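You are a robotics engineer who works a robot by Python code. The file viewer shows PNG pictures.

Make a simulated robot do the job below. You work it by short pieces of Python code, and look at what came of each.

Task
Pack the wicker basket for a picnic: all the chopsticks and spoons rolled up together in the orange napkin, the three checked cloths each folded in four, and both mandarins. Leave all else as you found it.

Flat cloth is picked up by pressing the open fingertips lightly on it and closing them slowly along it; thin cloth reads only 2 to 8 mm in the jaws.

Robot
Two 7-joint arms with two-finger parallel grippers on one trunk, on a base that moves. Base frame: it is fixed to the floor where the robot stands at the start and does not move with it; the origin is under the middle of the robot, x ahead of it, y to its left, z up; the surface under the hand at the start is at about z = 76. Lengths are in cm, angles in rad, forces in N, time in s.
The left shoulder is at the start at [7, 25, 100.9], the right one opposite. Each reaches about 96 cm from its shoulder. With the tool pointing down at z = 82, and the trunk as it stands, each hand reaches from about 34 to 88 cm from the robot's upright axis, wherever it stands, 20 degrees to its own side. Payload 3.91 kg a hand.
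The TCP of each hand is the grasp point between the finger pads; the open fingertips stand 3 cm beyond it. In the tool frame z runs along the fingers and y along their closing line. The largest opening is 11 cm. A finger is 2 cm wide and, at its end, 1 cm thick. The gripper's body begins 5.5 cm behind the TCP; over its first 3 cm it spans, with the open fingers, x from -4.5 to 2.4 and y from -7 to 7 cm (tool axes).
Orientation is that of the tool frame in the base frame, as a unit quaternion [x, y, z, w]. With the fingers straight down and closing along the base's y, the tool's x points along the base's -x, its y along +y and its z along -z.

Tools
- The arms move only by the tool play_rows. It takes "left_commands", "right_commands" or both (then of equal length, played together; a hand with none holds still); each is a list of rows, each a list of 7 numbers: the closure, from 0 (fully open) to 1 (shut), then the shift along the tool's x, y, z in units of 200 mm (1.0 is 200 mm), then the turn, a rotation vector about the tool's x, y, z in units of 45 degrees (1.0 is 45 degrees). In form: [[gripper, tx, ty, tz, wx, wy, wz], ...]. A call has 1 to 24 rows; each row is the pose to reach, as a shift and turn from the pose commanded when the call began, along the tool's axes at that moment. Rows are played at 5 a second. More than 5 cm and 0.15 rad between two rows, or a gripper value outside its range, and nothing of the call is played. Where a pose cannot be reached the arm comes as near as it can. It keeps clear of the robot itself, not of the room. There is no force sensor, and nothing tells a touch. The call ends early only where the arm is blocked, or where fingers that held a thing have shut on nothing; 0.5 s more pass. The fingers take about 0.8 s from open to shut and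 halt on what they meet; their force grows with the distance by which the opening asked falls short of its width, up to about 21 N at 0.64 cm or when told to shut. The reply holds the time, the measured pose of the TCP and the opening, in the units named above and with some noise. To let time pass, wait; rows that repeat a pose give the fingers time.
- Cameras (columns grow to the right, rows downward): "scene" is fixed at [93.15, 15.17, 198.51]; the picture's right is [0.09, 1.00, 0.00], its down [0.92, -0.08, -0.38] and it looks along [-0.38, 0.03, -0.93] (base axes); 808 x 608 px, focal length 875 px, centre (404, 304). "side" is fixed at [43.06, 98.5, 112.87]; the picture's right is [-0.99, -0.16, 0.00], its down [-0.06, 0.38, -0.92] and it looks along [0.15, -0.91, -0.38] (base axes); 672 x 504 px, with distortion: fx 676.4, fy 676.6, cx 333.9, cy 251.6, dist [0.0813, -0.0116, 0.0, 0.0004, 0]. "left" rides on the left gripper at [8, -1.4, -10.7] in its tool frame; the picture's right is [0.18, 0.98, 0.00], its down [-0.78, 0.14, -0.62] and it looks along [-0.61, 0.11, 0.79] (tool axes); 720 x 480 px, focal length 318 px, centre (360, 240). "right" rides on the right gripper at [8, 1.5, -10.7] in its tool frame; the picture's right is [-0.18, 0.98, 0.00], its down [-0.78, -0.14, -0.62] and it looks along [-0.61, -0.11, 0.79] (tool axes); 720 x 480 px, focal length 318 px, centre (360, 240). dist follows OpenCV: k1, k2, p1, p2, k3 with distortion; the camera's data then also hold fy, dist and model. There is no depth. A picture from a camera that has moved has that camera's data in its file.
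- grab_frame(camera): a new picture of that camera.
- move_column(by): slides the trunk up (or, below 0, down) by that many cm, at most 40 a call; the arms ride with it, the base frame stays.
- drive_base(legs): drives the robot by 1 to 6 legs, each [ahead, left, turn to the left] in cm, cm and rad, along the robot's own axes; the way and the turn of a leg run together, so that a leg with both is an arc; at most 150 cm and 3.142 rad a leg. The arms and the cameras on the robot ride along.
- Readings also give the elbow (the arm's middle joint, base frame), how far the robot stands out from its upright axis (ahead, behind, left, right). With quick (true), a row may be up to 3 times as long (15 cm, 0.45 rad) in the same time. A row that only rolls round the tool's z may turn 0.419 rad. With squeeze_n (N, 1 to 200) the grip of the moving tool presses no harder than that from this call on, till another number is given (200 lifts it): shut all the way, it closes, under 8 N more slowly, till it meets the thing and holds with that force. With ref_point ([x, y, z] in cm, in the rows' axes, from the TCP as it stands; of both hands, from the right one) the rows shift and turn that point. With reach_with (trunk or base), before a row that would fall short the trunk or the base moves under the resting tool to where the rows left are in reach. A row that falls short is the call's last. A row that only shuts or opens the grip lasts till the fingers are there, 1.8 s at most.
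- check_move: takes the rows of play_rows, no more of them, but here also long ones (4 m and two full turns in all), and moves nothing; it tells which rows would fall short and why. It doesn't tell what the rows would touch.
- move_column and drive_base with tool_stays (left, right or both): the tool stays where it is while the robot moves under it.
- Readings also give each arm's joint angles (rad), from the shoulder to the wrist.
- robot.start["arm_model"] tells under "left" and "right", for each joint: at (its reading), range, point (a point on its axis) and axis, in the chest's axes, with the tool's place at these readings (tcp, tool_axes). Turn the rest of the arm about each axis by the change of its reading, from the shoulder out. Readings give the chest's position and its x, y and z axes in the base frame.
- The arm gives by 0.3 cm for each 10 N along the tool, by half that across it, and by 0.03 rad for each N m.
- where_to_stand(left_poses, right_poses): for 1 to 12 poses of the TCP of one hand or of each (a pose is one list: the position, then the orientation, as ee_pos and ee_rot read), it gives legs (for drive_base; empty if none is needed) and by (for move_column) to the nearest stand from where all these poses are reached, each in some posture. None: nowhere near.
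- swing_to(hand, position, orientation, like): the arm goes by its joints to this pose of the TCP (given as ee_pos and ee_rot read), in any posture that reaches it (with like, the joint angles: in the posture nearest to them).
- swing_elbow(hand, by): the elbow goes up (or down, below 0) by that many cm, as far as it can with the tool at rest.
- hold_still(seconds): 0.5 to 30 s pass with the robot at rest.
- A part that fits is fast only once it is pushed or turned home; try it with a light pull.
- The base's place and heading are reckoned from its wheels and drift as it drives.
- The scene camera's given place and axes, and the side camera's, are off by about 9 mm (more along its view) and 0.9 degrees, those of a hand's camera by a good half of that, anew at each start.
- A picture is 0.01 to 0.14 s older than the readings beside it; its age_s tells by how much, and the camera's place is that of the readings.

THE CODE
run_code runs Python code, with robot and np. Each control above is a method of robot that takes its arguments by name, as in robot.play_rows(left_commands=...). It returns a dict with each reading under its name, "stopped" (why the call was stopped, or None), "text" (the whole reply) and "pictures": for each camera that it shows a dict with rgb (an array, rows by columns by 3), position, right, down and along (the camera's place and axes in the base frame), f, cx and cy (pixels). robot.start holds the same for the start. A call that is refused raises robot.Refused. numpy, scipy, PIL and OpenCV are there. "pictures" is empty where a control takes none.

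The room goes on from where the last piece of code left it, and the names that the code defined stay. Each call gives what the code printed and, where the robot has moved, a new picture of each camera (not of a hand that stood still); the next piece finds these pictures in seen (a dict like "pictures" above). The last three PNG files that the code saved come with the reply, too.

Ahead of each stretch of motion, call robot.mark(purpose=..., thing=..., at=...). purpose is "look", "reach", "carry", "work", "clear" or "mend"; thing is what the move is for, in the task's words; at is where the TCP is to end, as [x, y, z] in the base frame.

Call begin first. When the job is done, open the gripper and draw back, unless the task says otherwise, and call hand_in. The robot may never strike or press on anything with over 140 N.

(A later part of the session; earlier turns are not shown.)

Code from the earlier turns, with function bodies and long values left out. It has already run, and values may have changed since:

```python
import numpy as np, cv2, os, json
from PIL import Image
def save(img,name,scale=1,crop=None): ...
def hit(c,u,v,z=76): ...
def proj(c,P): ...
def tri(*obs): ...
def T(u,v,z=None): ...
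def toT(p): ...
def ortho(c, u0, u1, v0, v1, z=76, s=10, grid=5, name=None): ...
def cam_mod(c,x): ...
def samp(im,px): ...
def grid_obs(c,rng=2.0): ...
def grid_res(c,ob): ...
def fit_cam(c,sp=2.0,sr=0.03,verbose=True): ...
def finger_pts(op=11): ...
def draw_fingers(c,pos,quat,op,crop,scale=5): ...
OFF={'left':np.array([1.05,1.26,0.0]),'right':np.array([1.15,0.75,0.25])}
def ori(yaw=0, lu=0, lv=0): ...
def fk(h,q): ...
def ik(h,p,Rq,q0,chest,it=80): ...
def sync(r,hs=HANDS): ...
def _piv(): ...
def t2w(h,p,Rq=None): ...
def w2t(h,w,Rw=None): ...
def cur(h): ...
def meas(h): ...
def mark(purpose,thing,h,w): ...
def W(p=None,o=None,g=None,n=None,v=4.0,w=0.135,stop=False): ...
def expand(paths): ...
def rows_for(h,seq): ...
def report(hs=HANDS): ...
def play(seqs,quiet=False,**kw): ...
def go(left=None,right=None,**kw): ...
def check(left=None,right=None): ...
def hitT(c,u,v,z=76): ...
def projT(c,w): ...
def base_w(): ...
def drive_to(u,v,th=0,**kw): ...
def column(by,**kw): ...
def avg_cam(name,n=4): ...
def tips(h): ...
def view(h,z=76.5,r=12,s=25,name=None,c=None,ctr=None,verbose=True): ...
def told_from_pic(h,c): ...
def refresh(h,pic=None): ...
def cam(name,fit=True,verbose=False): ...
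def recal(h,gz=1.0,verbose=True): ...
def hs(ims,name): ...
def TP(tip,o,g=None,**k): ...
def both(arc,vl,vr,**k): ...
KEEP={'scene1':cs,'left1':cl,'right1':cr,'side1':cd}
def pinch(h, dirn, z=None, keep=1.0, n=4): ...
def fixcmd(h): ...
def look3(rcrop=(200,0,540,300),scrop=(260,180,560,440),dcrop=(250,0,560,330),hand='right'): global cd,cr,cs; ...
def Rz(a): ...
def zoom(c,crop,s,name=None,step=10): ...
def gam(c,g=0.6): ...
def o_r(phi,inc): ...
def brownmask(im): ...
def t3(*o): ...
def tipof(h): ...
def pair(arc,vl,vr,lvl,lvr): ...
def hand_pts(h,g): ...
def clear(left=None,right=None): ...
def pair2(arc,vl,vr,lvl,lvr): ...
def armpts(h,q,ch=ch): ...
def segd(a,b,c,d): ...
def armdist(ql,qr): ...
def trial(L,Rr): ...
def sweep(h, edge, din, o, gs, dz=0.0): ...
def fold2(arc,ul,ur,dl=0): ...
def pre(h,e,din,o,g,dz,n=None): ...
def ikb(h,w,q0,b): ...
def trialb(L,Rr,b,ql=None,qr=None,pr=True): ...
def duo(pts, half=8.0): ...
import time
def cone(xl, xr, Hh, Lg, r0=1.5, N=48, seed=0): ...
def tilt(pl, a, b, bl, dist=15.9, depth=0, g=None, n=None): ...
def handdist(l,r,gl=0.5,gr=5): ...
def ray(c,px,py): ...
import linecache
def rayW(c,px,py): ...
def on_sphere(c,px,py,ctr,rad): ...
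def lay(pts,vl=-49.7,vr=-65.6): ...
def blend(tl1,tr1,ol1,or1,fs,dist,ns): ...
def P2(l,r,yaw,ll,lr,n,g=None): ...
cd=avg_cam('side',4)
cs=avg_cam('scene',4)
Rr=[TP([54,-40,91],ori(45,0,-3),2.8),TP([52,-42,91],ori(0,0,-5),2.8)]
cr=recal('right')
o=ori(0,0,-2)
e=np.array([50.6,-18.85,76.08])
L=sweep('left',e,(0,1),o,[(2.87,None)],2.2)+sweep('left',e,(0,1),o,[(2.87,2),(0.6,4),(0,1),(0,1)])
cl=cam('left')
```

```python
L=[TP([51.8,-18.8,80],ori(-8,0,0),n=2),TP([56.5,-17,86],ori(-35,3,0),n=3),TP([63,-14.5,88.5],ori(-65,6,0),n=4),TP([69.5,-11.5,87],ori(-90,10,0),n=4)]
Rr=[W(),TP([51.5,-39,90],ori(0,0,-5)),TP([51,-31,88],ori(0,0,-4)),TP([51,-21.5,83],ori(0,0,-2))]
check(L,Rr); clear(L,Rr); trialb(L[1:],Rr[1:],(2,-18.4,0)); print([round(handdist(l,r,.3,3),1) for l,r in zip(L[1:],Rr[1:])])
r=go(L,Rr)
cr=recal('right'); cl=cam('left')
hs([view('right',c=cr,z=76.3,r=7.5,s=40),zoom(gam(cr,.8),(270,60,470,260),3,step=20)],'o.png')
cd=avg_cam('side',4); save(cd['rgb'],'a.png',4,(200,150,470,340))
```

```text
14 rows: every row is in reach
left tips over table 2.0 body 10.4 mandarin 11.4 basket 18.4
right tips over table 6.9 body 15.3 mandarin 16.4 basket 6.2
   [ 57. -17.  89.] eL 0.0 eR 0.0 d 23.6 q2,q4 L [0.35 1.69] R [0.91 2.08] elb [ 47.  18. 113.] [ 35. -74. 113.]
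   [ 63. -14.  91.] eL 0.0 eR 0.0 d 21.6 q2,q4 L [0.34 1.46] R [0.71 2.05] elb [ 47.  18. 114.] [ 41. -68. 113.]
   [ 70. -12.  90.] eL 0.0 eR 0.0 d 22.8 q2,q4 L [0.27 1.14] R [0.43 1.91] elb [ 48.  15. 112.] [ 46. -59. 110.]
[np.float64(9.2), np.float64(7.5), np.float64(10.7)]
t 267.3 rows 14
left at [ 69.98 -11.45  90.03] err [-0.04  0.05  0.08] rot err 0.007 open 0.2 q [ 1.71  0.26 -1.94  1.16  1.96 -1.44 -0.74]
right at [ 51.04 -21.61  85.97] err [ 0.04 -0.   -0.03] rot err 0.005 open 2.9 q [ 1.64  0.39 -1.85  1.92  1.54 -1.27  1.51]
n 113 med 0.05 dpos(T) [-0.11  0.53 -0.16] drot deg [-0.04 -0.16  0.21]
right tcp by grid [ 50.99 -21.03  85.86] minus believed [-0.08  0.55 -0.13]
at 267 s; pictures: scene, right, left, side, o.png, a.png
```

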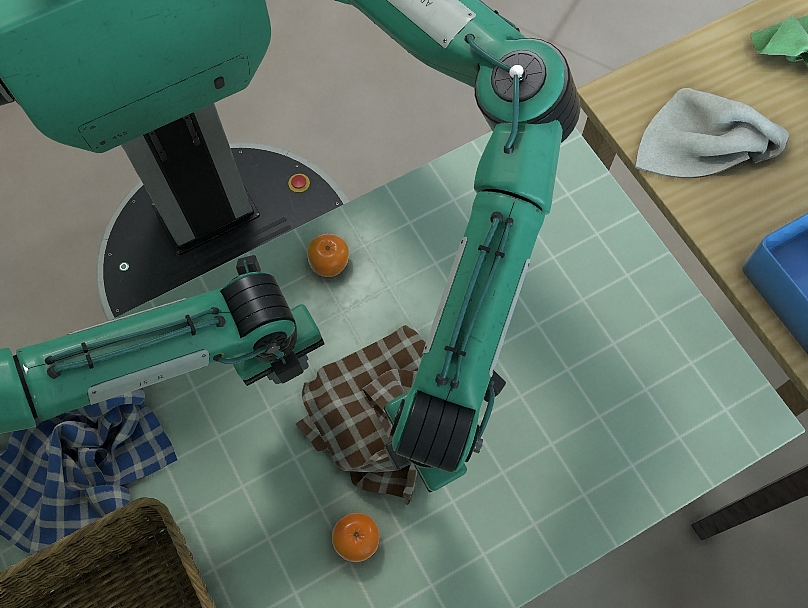

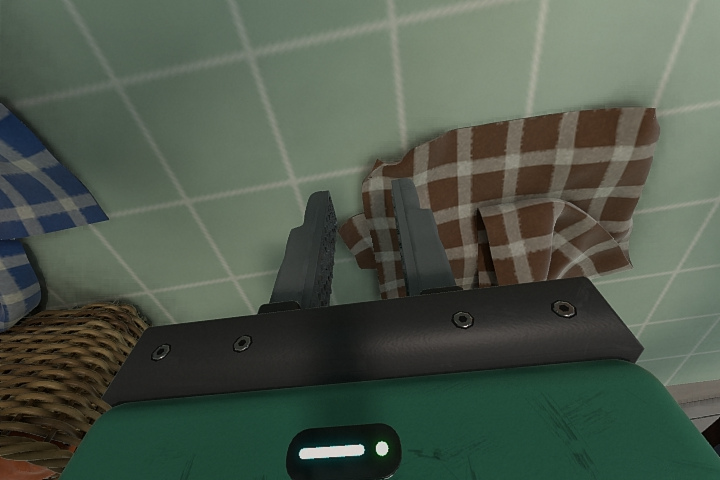

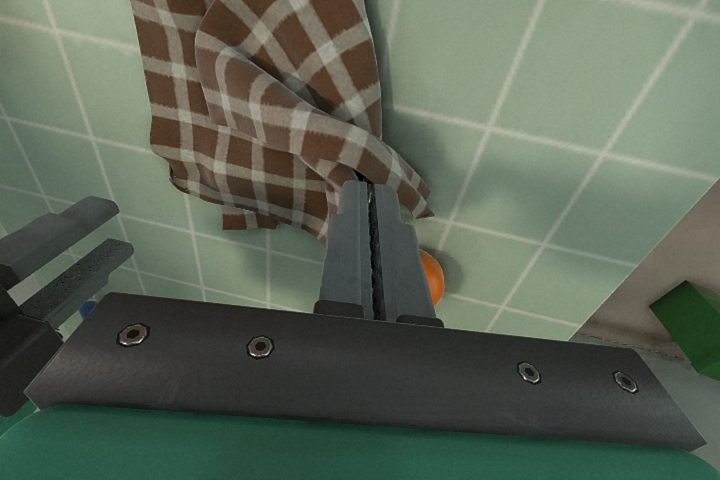

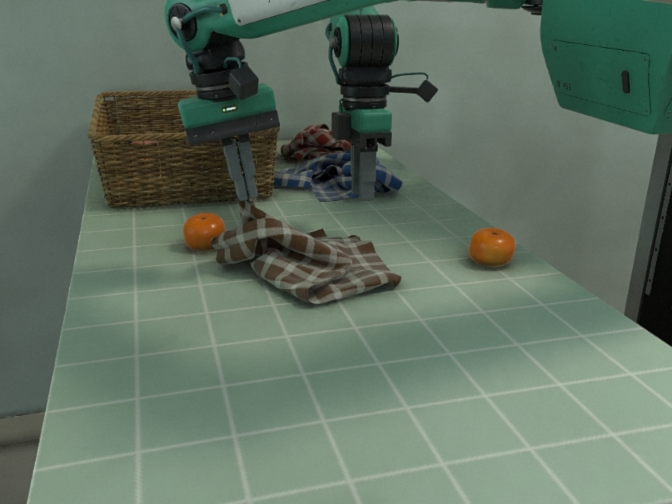

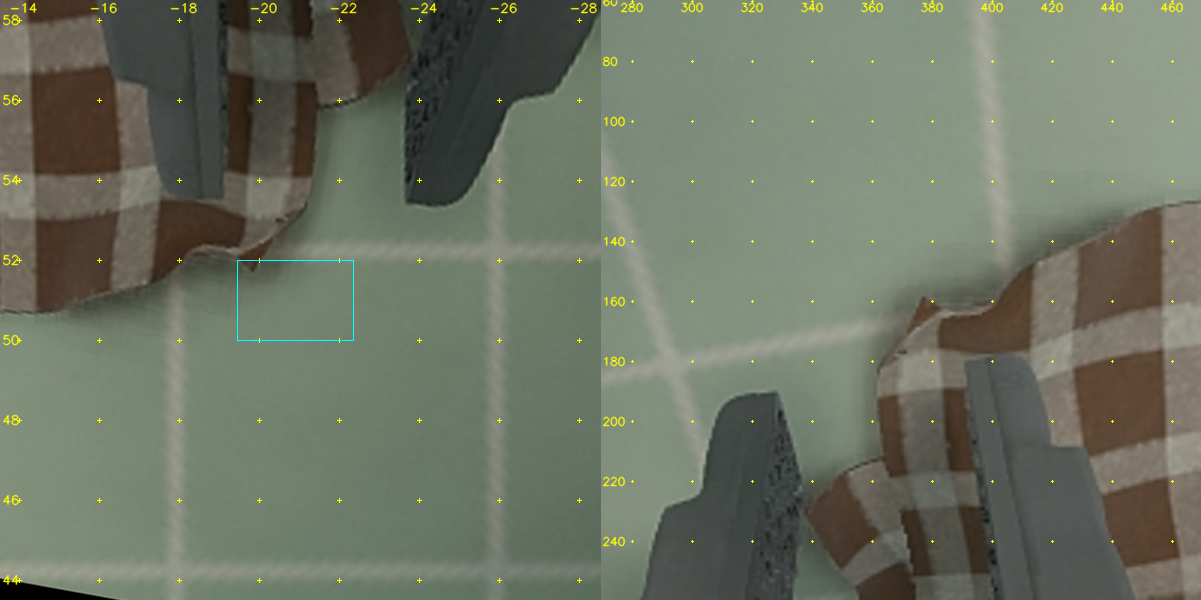

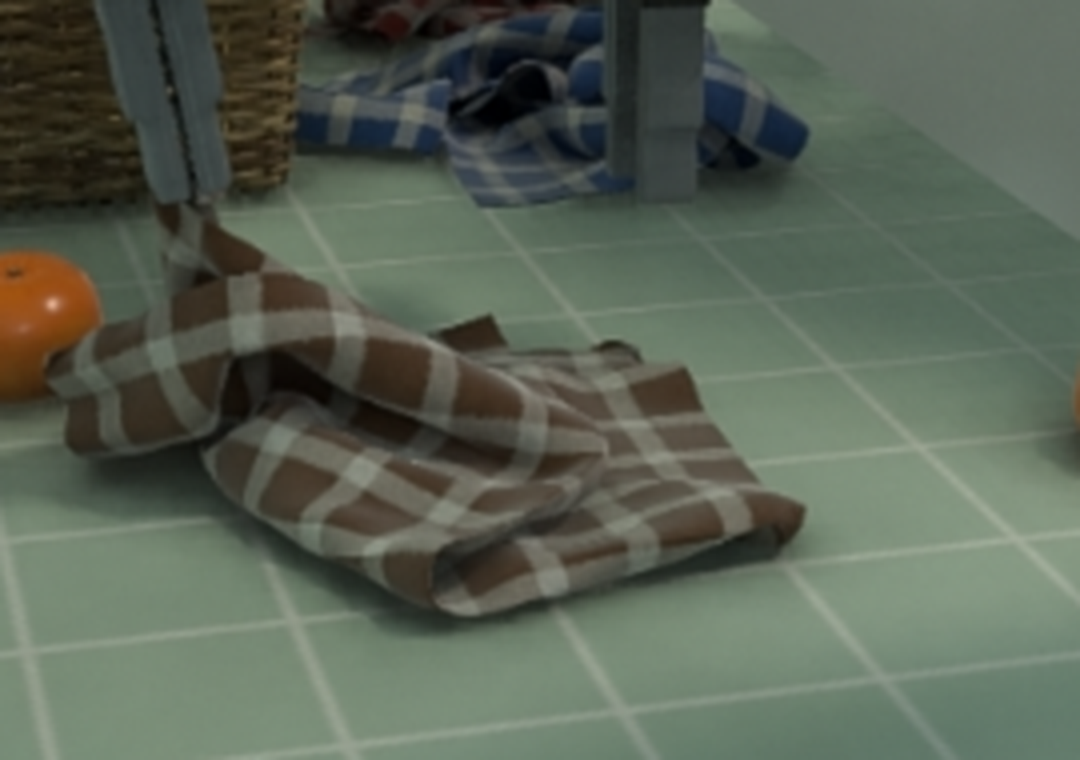

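```python
o=ori(0,0,-2); e=np.array([53.0,-18.75,76.06])
Rr=sweep('right',e,(0,1),o,[(2.9,None)],2.2)+sweep('right',e,(0,1),o,[(2.9,2),(0.6,4),(0,1),(0,1)])
mark('mend','brown checked cloth','right',[53,-19,79.1])
r=go(None,Rr)
cr=cam('right'); zoom(gam(cr,.7),(280,110,460,260),5,'b.png',step=20);
```

```text
t 274.2 rows 10
right at [ 53.09 -19.08  79.37] err [ 0.09 -0.    0.32] rot err 0.005 open 0.82 q [ 1.54  0.32 -1.9   1.77  1.47 -1.2   1.47]
at 274 s; pictures: scene, right, side, b.png
```

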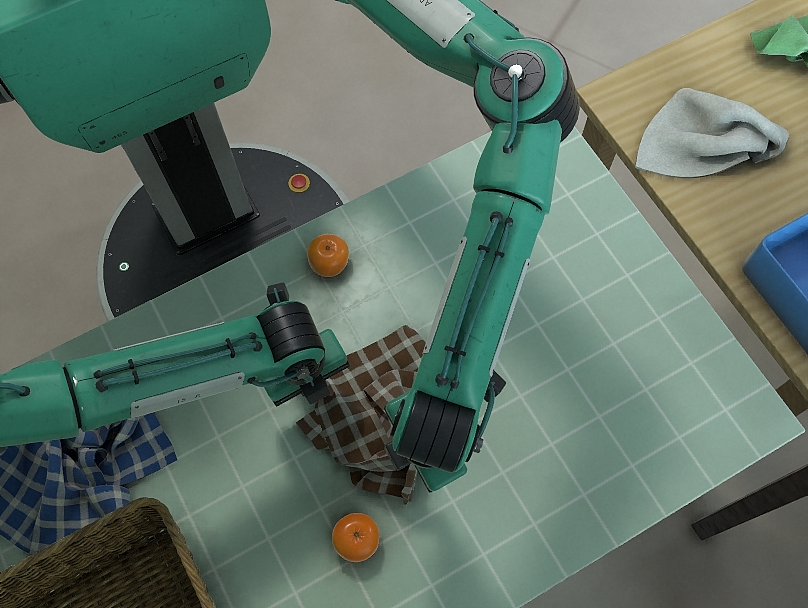

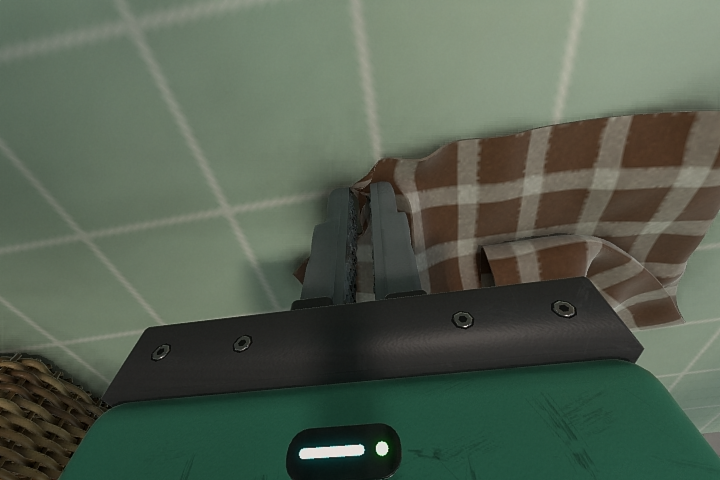

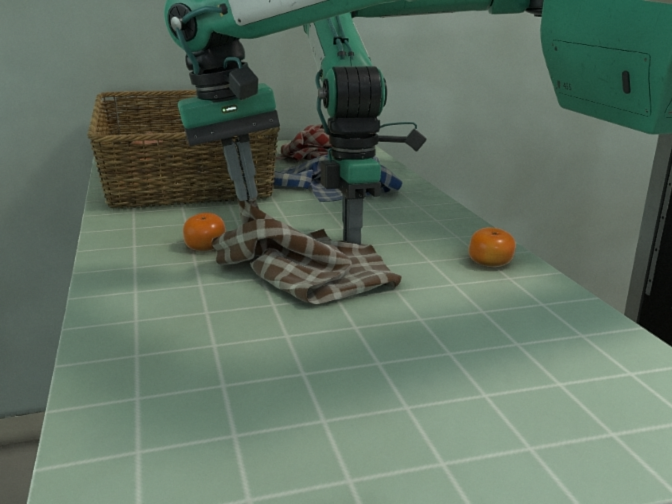

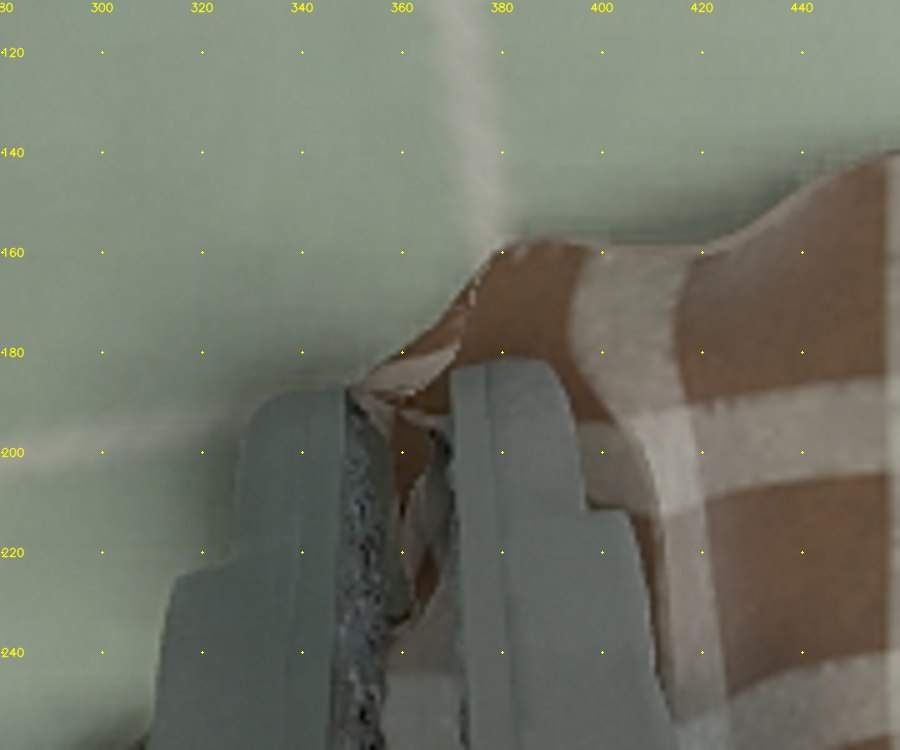

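```python
L=[TP([69,-10,89],ori(-90,8,0),n=3),TP([66,-6,93],ori(-90,3,0),n=3)]
Rr=[TP([53,-19,78.5],ori(3,0,-2),n=3),TP([53,-19.5,85],ori(20,0,0),n=3)]
r=go(L,Rr)
cr=cam('right'); zoom(gam(cr,.7),(280,110,460,260),5,'b.png',step=20);
cd=avg_cam('side',4); save(cd['rgb'],'a.png',4,(200,130,470,340))
```

```text
t 275.9 rows 6
left at [66.09 -5.93 96.05] err [-0.07  0.07  0.05] rot err 0.005 open 0.2 q [ 1.87  0.47 -1.95  1.49  1.89 -1.39 -0.63]
right at [ 53.1  -19.44  88.03] err [0.1  0.06 0.03] rot err 0.004 open 0.2 q [ 1.67  0.33 -1.83  1.82  1.61 -1.32  1.12]
at 276 s; pictures: scene, right, left, side, b.png, a.png
```

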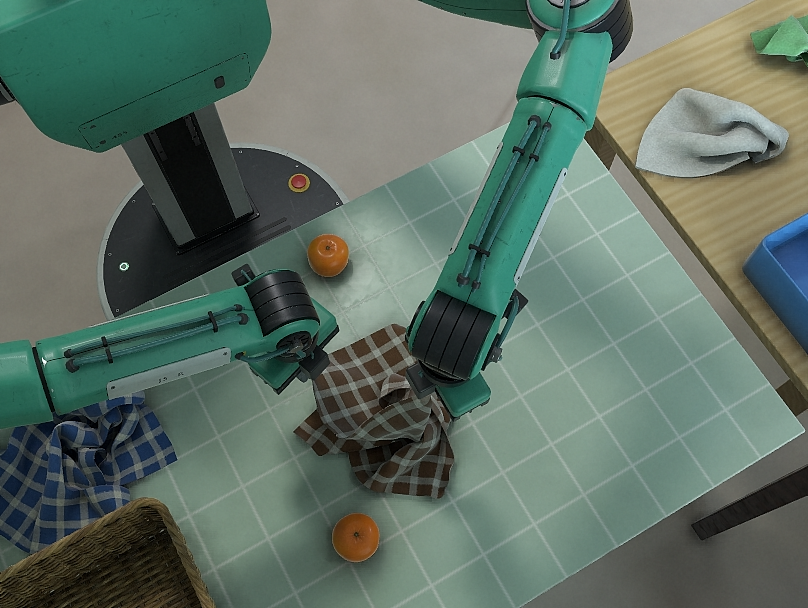

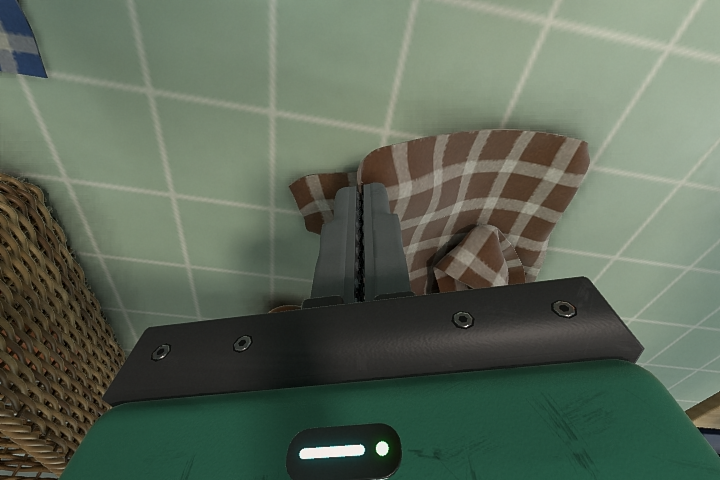

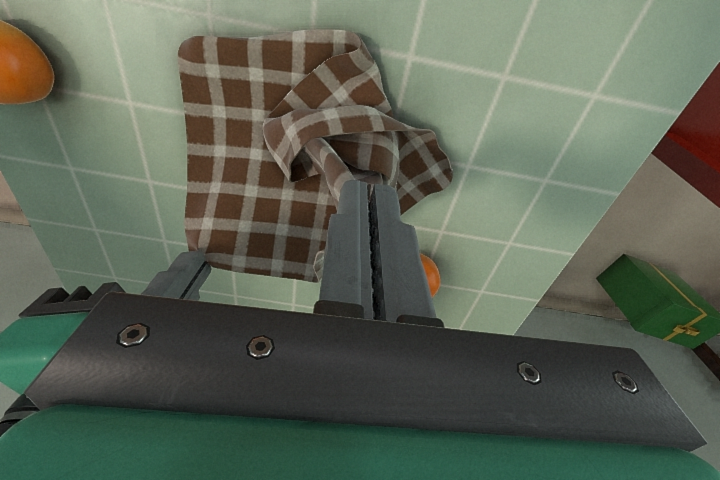

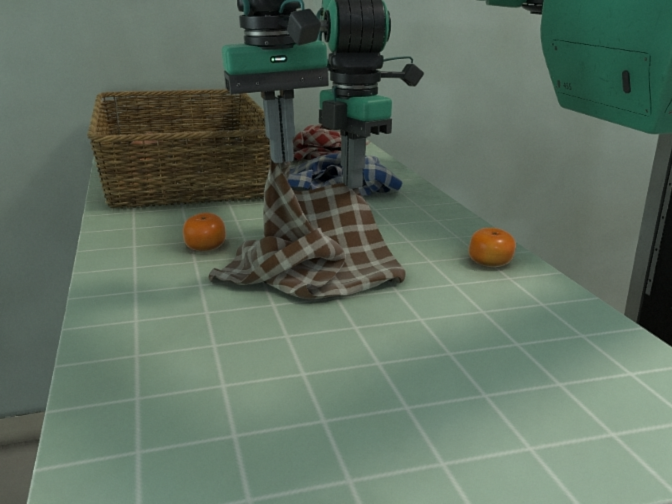

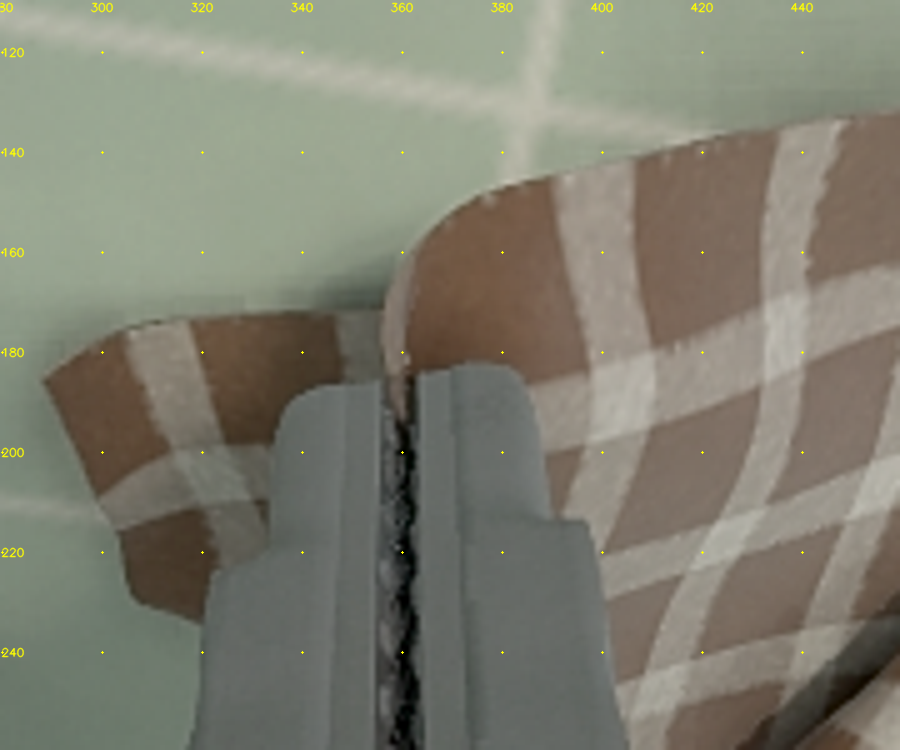

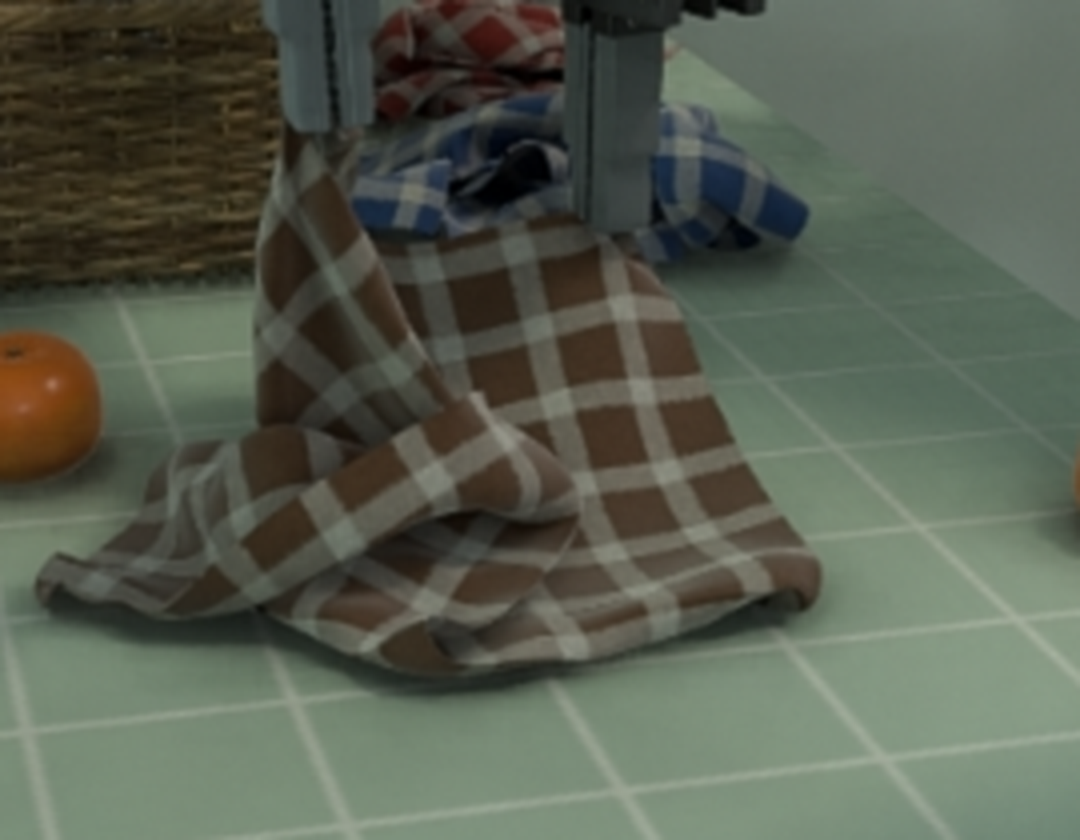

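```python
L=[TP([61,-3,101],ori(-90,-3,0),n=3),TP([54,-0.5,111],ori(-90,-12,0),n=4),TP([48.5,0.4,119],ori(-90,-20,0),n=4),TP([47,0.5,121.5],ori(-90,-23,0),n=3)]
Rr=[TP([52.5,-21.5,97],ori(45,-3,0),n=3),TP([50.5,-25,110],ori(72,-12,0),n=4),TP([48,-27.2,119],ori(88,-20,0),n=4),TP([47,-27.5,121.5],ori(90,-23,0),n=3)]
check(L,Rr); trialb(L,Rr,(2,-18.4,0))
mark('mend','brown checked cloth','right',Rr[-1]['p'])
```

```text
15 rows: every row is in reach
   [ 61.  -3. 104.] eL 0.0 eR 0.0 d 20.4 q2,q4 L [0.64 1.74] R [0.41 1.9 ] elb [ 41.  29. 122.] [ 45. -58. 122.]
   [ 53.  -0. 114.] eL 0.0 eR 0.0 d 24.8 q2,q4 L [0.78 1.99] R [0.51 1.99] elb [ 35.  33. 128.] [ 40. -62. 131.]
   [ 47.   0. 122.] eL 0.0 eR 0.0 d 27.6 q2,q4 L [0.84 2.09] R [0.57 2.02] elb [ 30.  35. 131.] [ 35. -64. 135.]
   [ 46.   1. 124.] eL 0.0 eR 0.0 d 28.0 q2,q4 L [0.85 2.11] R [0.58 2.03] elb [ 29.  35. 132.] [ 34. -64. 137.]
at 276 s; pictures: scene, side
```

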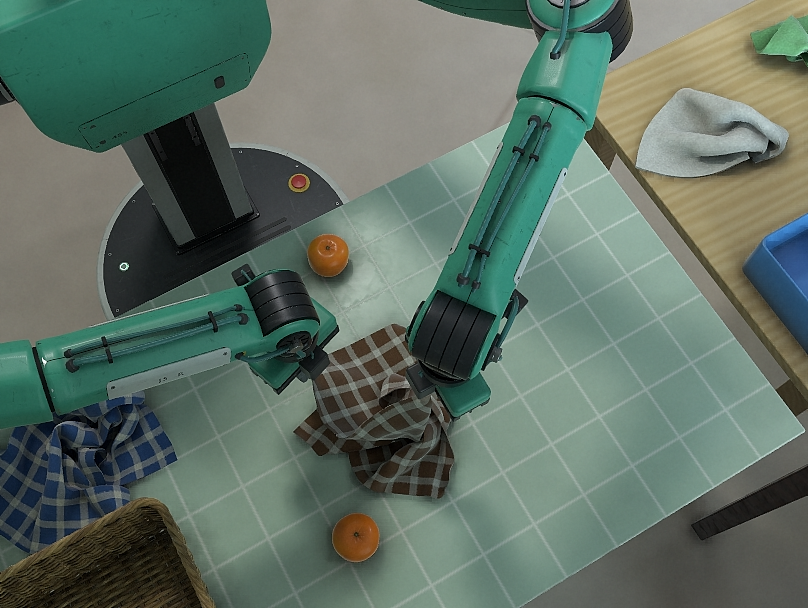

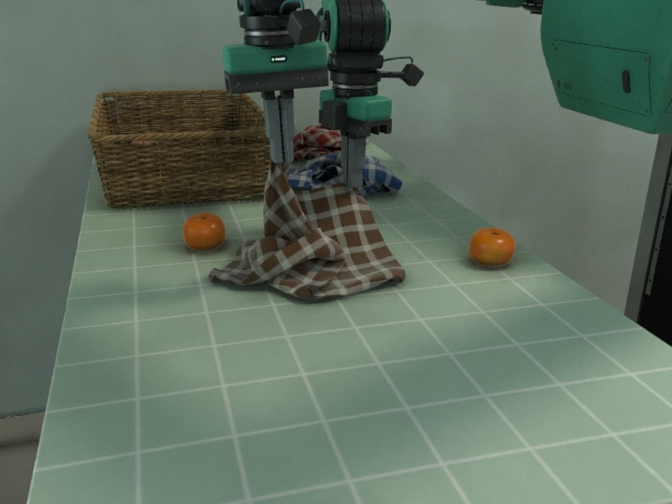

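```python
Rr[2]=TP([48,-26.3,119],ori(88,-20,0),n=4); Rr[3]=TP([47,-26.6,121.5],ori(90,-23,0),n=3)
r=go(L,Rr); time.sleep(1.0)
cl=recal('left'); cr=recal('right'); print(tipof('left'),tipof('right'))
cs=avg_cam('scene',3); zoom(gam(cs,.8),(150,200,500,480),3,'c.png',step=20);
```

```text
t 280.5 rows 15
left at [ 45.64   0.43 124.33] err [-0.19 -0.07  0.07] rot err 0.003 open 0.17 q [ 2.48  0.84 -1.72  2.1   1.98 -1.61 -0.33]
right at [ 45.72 -26.71 124.28] err [-0.11 -0.11  0.02] rot err 0.002 open 0.2 q [ 2.21  0.55 -1.41  2.02  1.88 -1.74 -0.07]
n 292 med 0.03 dpos(T) [0.35 0.34 0.66] drot deg [-0.12  0.4  -0.04]
left tcp by grid [ 45.9    0.66 125.03] minus believed [0.29 0.32 0.64]
n 297 med 0.03 dpos(T) [-0.26 -0.29  0.72] drot deg [-0.24 -0.63 -0.15]
right tcp by grid [ 45.59 -26.9  125.04] minus believed [-0.14 -0.34  0.75]
[ 47.29   0.82 122.14] [ 46.86 -26.94 122.25]
at 282 s; pictures: scene, right, left, side, c.png
```

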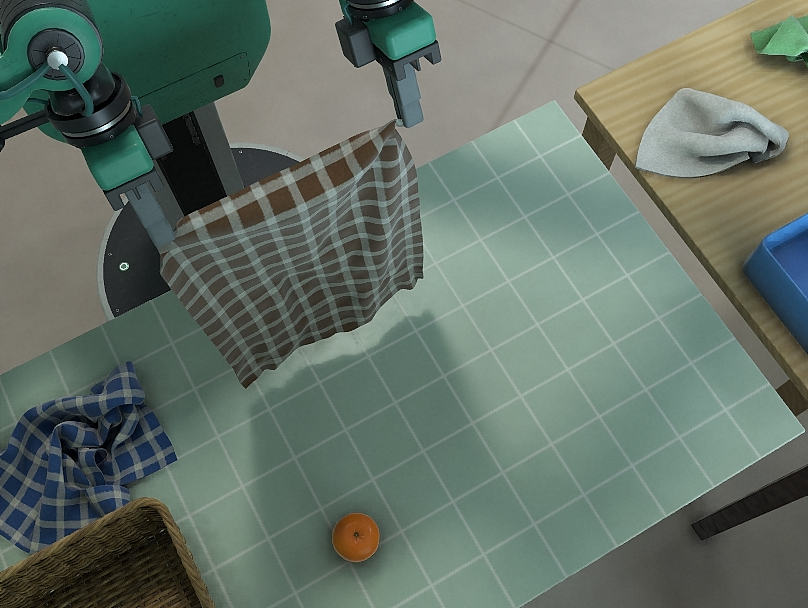

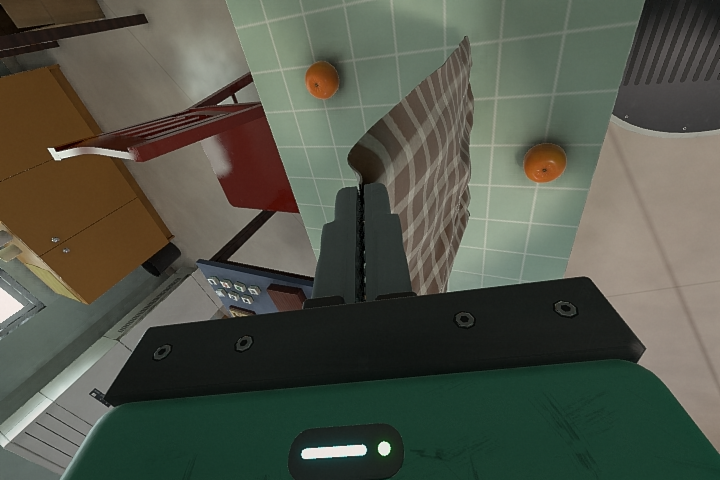

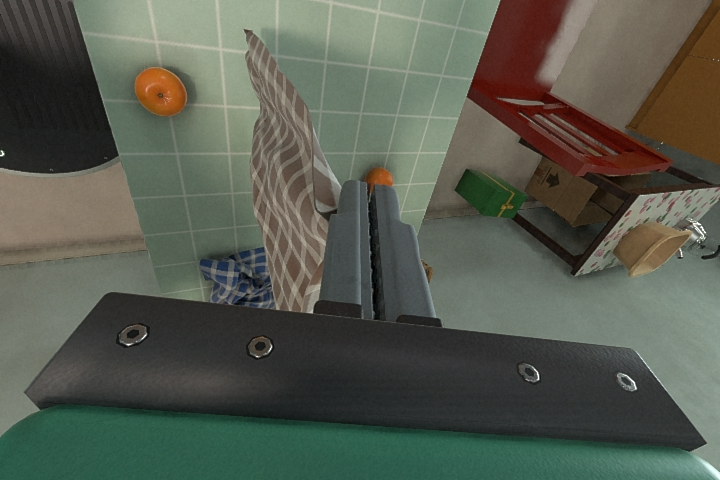

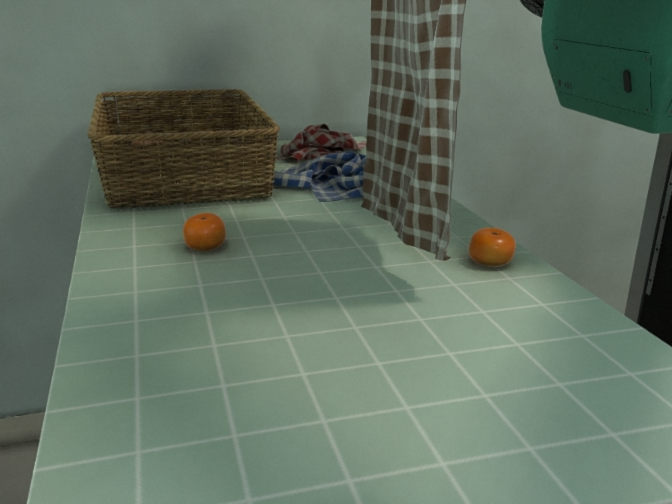

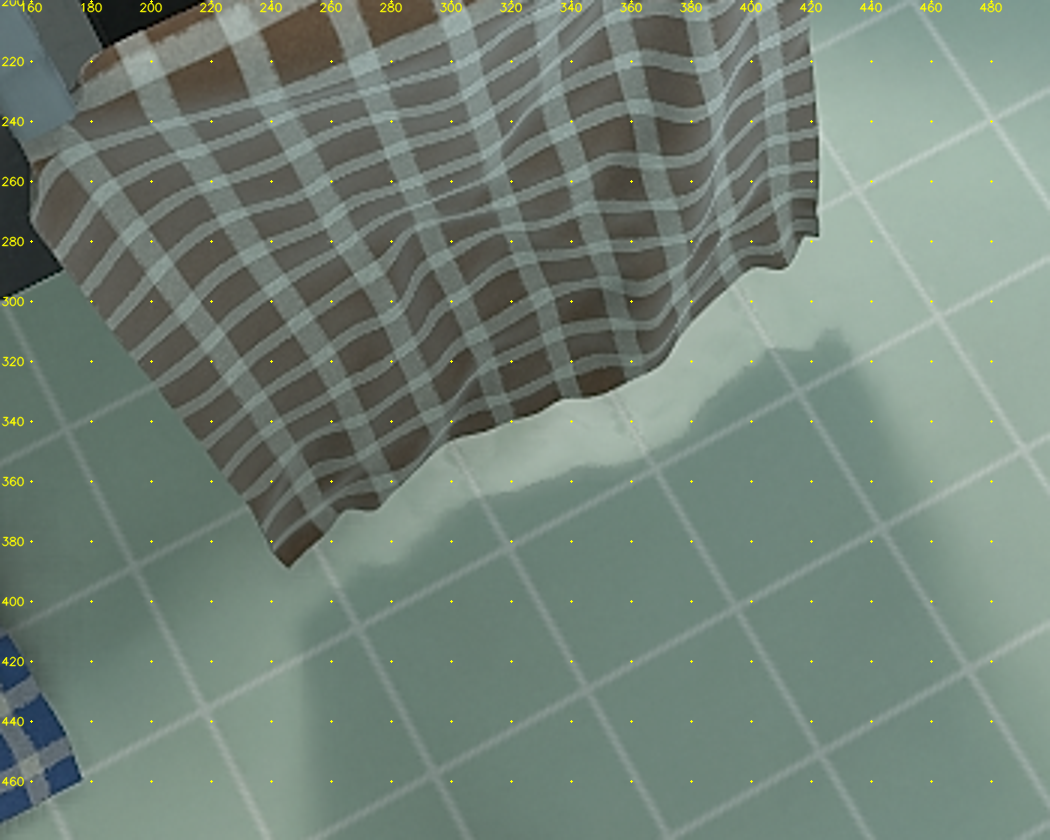

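```python
cd=avg_cam('side',2)
print(t3((cs,422,278),(cd,449,259),(cl,245,29)),t3((cs,246,389),(cd,361,207),(cr,467,36)))
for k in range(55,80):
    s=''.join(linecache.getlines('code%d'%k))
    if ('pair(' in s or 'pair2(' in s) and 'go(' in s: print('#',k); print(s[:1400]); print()
zoom(gam(cs,.8),(140,90,440,280),4,'c.png',step=20);
```

```text
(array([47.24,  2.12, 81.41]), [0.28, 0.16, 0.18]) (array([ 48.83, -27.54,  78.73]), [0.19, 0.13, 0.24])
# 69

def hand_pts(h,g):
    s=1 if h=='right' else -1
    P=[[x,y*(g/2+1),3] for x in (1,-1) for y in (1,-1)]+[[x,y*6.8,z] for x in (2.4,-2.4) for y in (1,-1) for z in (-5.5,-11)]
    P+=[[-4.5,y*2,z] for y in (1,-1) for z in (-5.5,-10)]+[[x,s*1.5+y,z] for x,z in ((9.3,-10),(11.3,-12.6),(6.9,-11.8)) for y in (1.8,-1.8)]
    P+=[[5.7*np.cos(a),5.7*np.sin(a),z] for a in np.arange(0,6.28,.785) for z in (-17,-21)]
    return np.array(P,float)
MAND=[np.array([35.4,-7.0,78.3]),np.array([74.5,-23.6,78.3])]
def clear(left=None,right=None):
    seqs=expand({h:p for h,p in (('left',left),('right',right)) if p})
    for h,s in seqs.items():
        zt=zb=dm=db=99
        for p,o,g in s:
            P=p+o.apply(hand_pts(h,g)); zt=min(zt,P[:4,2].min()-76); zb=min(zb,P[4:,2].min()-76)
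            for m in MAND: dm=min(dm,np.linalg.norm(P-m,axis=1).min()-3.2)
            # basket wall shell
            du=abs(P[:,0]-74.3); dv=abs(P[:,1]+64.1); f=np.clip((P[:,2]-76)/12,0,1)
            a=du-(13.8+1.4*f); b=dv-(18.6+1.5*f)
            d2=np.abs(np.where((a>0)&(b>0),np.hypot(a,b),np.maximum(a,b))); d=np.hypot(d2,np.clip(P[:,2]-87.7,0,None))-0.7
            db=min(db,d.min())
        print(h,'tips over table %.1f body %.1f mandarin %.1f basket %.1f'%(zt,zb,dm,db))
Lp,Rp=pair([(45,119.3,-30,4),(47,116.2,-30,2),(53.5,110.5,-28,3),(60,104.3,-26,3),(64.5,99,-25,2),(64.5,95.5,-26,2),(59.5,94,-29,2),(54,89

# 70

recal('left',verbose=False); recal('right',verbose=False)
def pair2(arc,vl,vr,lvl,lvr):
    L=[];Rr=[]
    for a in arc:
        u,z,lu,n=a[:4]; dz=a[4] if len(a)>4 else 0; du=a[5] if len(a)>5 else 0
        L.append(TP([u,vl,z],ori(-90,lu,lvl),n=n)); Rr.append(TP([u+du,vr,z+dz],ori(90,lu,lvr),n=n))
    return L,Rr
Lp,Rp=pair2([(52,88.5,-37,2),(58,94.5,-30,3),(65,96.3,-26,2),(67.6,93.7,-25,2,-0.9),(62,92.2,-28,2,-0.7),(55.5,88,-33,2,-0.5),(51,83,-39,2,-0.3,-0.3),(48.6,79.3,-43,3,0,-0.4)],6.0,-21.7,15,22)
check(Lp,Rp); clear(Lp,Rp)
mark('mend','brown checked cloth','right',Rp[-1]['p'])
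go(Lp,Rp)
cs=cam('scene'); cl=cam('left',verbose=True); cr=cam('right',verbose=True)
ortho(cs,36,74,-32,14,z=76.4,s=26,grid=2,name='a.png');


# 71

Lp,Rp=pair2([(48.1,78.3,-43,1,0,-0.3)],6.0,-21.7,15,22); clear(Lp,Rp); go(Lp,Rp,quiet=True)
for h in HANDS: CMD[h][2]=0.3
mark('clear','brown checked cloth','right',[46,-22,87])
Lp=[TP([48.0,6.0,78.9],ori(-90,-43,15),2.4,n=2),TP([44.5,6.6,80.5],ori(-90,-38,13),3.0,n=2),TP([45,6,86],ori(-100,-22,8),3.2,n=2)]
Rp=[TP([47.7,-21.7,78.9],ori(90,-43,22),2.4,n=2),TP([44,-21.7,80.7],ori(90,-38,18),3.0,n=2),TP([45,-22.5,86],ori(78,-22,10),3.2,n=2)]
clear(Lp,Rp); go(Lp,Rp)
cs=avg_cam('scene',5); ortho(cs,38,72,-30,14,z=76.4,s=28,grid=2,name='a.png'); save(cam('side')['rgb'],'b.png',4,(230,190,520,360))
at 283 s; pictures: c.png
```

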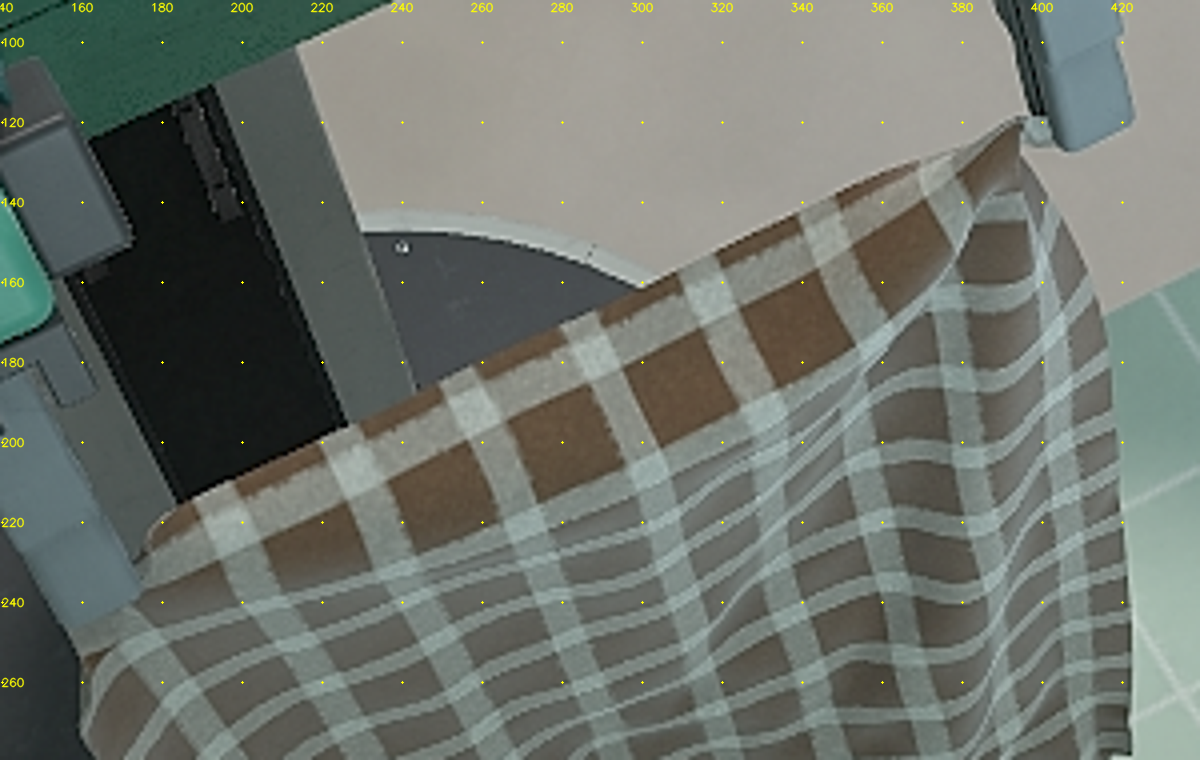

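```python
cs=avg_cam('scene',8); cl=avg_cam('left',5); cr=avg_cam('right',5)
hs([zoom(gam(cs,.8),(360,95,430,165),9,step=10),zoom(gam(cl,.7),(300,160,390,250),7,step=10),zoom(gam(cr,.7),(320,130,410,220),7,step=10)],'c.png')
s=''.join(linecache.getlines('code69')); print(s[1100:])
```

```text
ypot(d2,np.clip(P[:,2]-87.7,0,None))-0.7
            db=min(db,d.min())
        print(h,'tips over table %.1f body %.1f mandarin %.1f basket %.1f'%(zt,zb,dm,db))
Lp,Rp=pair([(45,119.3,-30,4),(47,116.2,-30,2),(53.5,110.5,-28,3),(60,104.3,-26,3),(64.5,99,-25,2),(64.5,95.5,-26,2),(59.5,94,-29,2),(54,89.7,-34,2),(50.3,84.5,-39,2),(48.8,81,-42,2)],5.8,-21.9,15,24)
check(Lp,Rp); clear(Lp,Rp)
mark('work','brown checked cloth','right',Rp[-1]['p'])
go(Lp,Rp)
cs=cam('scene'); cl=cam('left',verbose=True); cr=cam('right',verbose=True)
ortho(cs,36,74,-32,14,z=76.3,s=26,grid=2,name='a.png');
at 283 s; pictures: c.png
```

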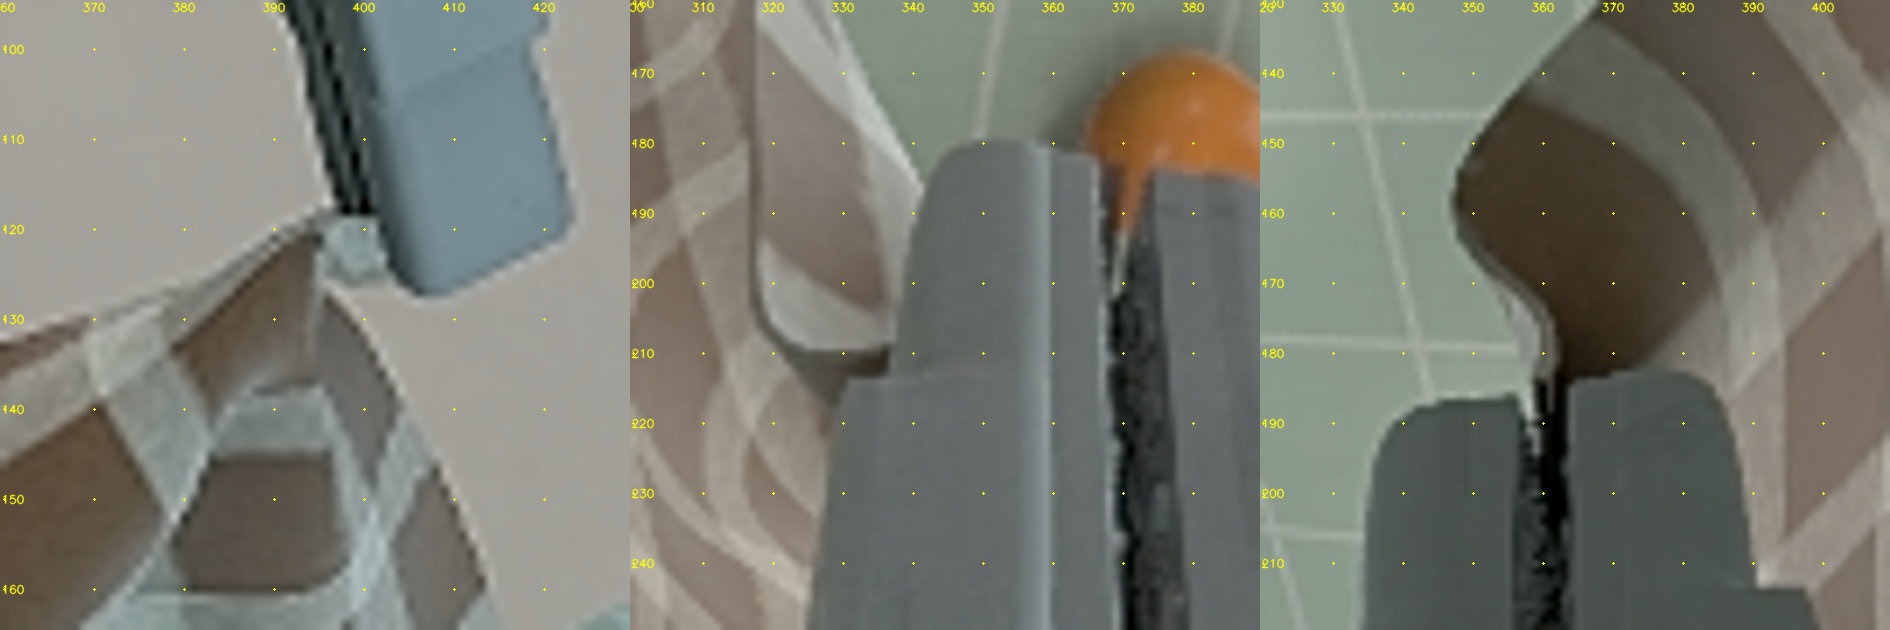

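```python
cs=cam('scene'); cd=cam('side'); cl=cam('left'); cr=cam('right')
a=[zoom(gam(cs,.8),(390,250,450,310),6,step=10),zoom(gam(cd,.8),(420,225,480,285),6,step=10),zoom(gam(cl,.8),(220,5,280,65),6,step=10)]
b=[zoom(gam(cs,.8),(220,355,280,415),6,step=10),zoom(gam(cd,.8),(335,175,395,235),6,step=10),zoom(gam(cr,.8),(435,10,495,70),6,step=10)]
Image.fromarray(np.vstack([np.hstack(a),np.hstack(b)])).save('c.png')
```

```text
at 283 s; pictures: c.png
```

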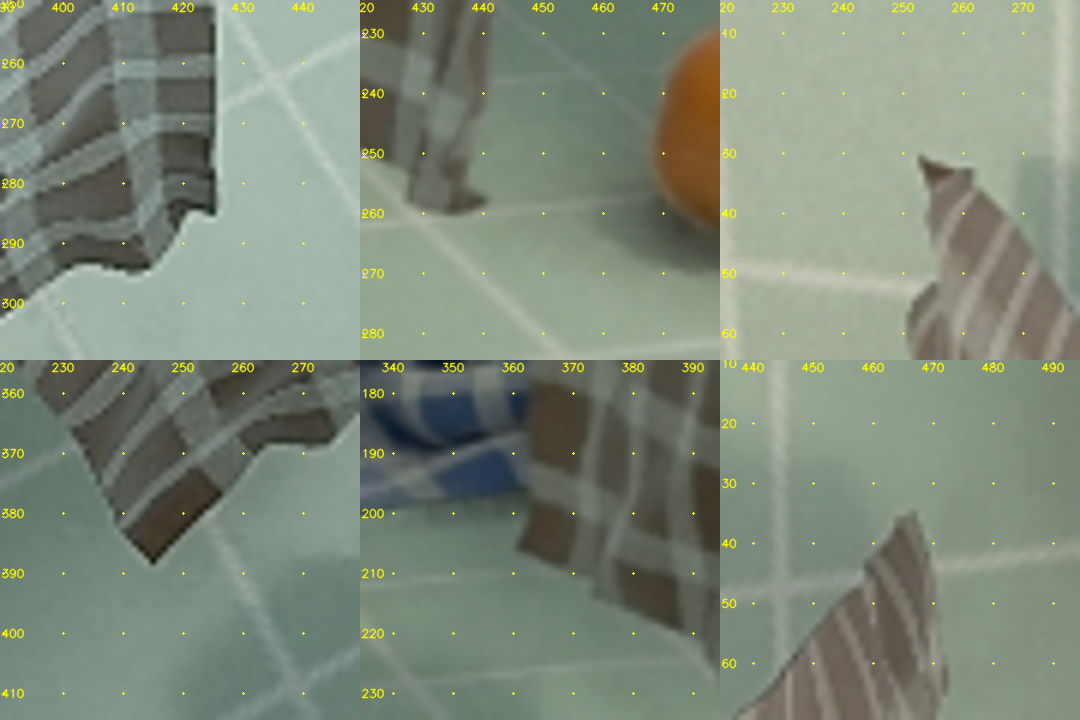

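```python
print(t3((cs,425.5,285),(cd,440.5,258),(cl,252.5,30.5)),t3((cs,245,388.5),(cd,360.5,206),(cr,466.5,34.5)))
print(tipof('left'),tipof('right'),OFF)
```

```text
(array([48.33,  2.02, 81.51]), [0.42, 0.21, 0.26]) (array([ 48.84, -27.7 ,  78.88]), [0.14, 0.13, 0.2])
[ 47.29   0.82 122.14] [ 46.86 -26.94 122.25] {'left': array([0.57, 0.5 , 0.43]), 'right': array([0.55, 0.01, 0.8 ])}
at 283 s; pictures: none, as the robot has not moved
```

```python
def fold1(arc,lvl,lvr):
    L=[];Rr=[]
    for ul,vl,zl,ur,vr,zr,lu,f,n in arc:
        L.append(TP([ul,vl,zl],ori(-90,lu,lvl*f),n=n)); Rr.append(TP([ur,vr,zr],ori(90,lu,lvr*f),n=n))
    return L,Rr
arc=[(44.8,1.0,119.0,44.5,-27.1,121.7,-26,.6,4),(46.6,1.0,115.8,46.5,-27.2,118.5,-27,1,2),(53.3,1.1,110,53.3,-27.3,112.7,-26,1,3),(60,1.1,103.7,60,-27.4,106.4,-24,1,3),
     (65.5,1.2,97.5,65.5,-27.5,100.2,-22,1,2),(67.8,1.2,93.6,67.8,-27.5,96.3,-22,1,2),(62.7,1.2,92.1,61.8,-27.5,94.4,-25,1,2),(56.8,1.2,88,55.2,-27.5,89.6,-30,1,2),(52.8,1.2,83.3,50.6,-27.5,84,-35,1,2),(50.8,1.2,80.2,48.3,-27.5,80.4,-38,1,2)]
L,Rr=fold1(arc,20,0)
check(L,Rr); clear(L,Rr); trialb(L,Rr,(2,-18.4,0))
```

```text
26 rows: every row is in reach
left tips over table 3.3 body 5.7 mandarin 7.8 basket 43.6
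right tips over table 3.8 body 6.9 mandarin 15.5 basket 15.3
   [ 44.   2. 122.] eL 0.0 eR 0.0 d 30.3 q2,q4 L [1.03 2.26] R [0.58 2.1 ] elb [ 27.  40. 126.] [ 33. -64. 137.]
   [ 45.   2. 118.] eL 0.0 eR 0.0 d 31.8 q2,q4 L [1.12 2.29] R [0.59 2.13] elb [ 27.  41. 121.] [ 35. -64. 136.]
   [ 52.   2. 113.] eL 0.0 eR 0.0 d 32.0 q2,q4 L [1.08 2.2 ] R [0.58 2.06] elb [ 29.  41. 118.] [ 38. -64. 132.]
   [ 59.   2. 106.] eL 0.0 eR 0.0 d 32.1 q2,q4 L [1.   2.04] R [0.56 1.93] elb [ 32.  39. 114.] [ 41. -63. 126.]
   [ 64.   2. 100.] eL 0.0 eR 0.0 d 32.3 q2,q4 L [0.92 1.87] R [0.53 1.78] elb [ 35.  37. 111.] [ 44. -62. 121.]
   [67.  2. 96.] eL 0.0 eR 0.0 d 32.3 q2,q4 L [0.88 1.8 ] R [0.51 1.72] elb [ 35.  36. 108.] [ 45. -61. 117.]
   [62.  2. 95.] eL 0.0 eR 0.0 d 32.3 q2,q4 L [0.98 2.  ] R [0.57 1.95] elb [ 32.  38. 107.] [ 44. -63. 117.]
   [55.  2. 90.] eL 0.0 eR 0.0 d 32.2 q2,q4 L [1.07 2.21] R [0.59 2.19] elb [ 28.  41. 104.] [ 43. -64. 114.]
   [51.  2. 86.] eL 0.0 eR 0.0 d 32.2 q2,q4 L [1.12 2.32] R [0.57 2.31] elb [ 24.  42. 101.] [ 43. -64. 108.]
   [49.  2. 82.] eL 0.0 eR 0.0 d 32.3 q2,q4 L [1.13 2.35] R [0.57 2.34] elb [21. 42. 99.] [ 42. -64. 102.]
at 283 s; pictures: scene, side
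```

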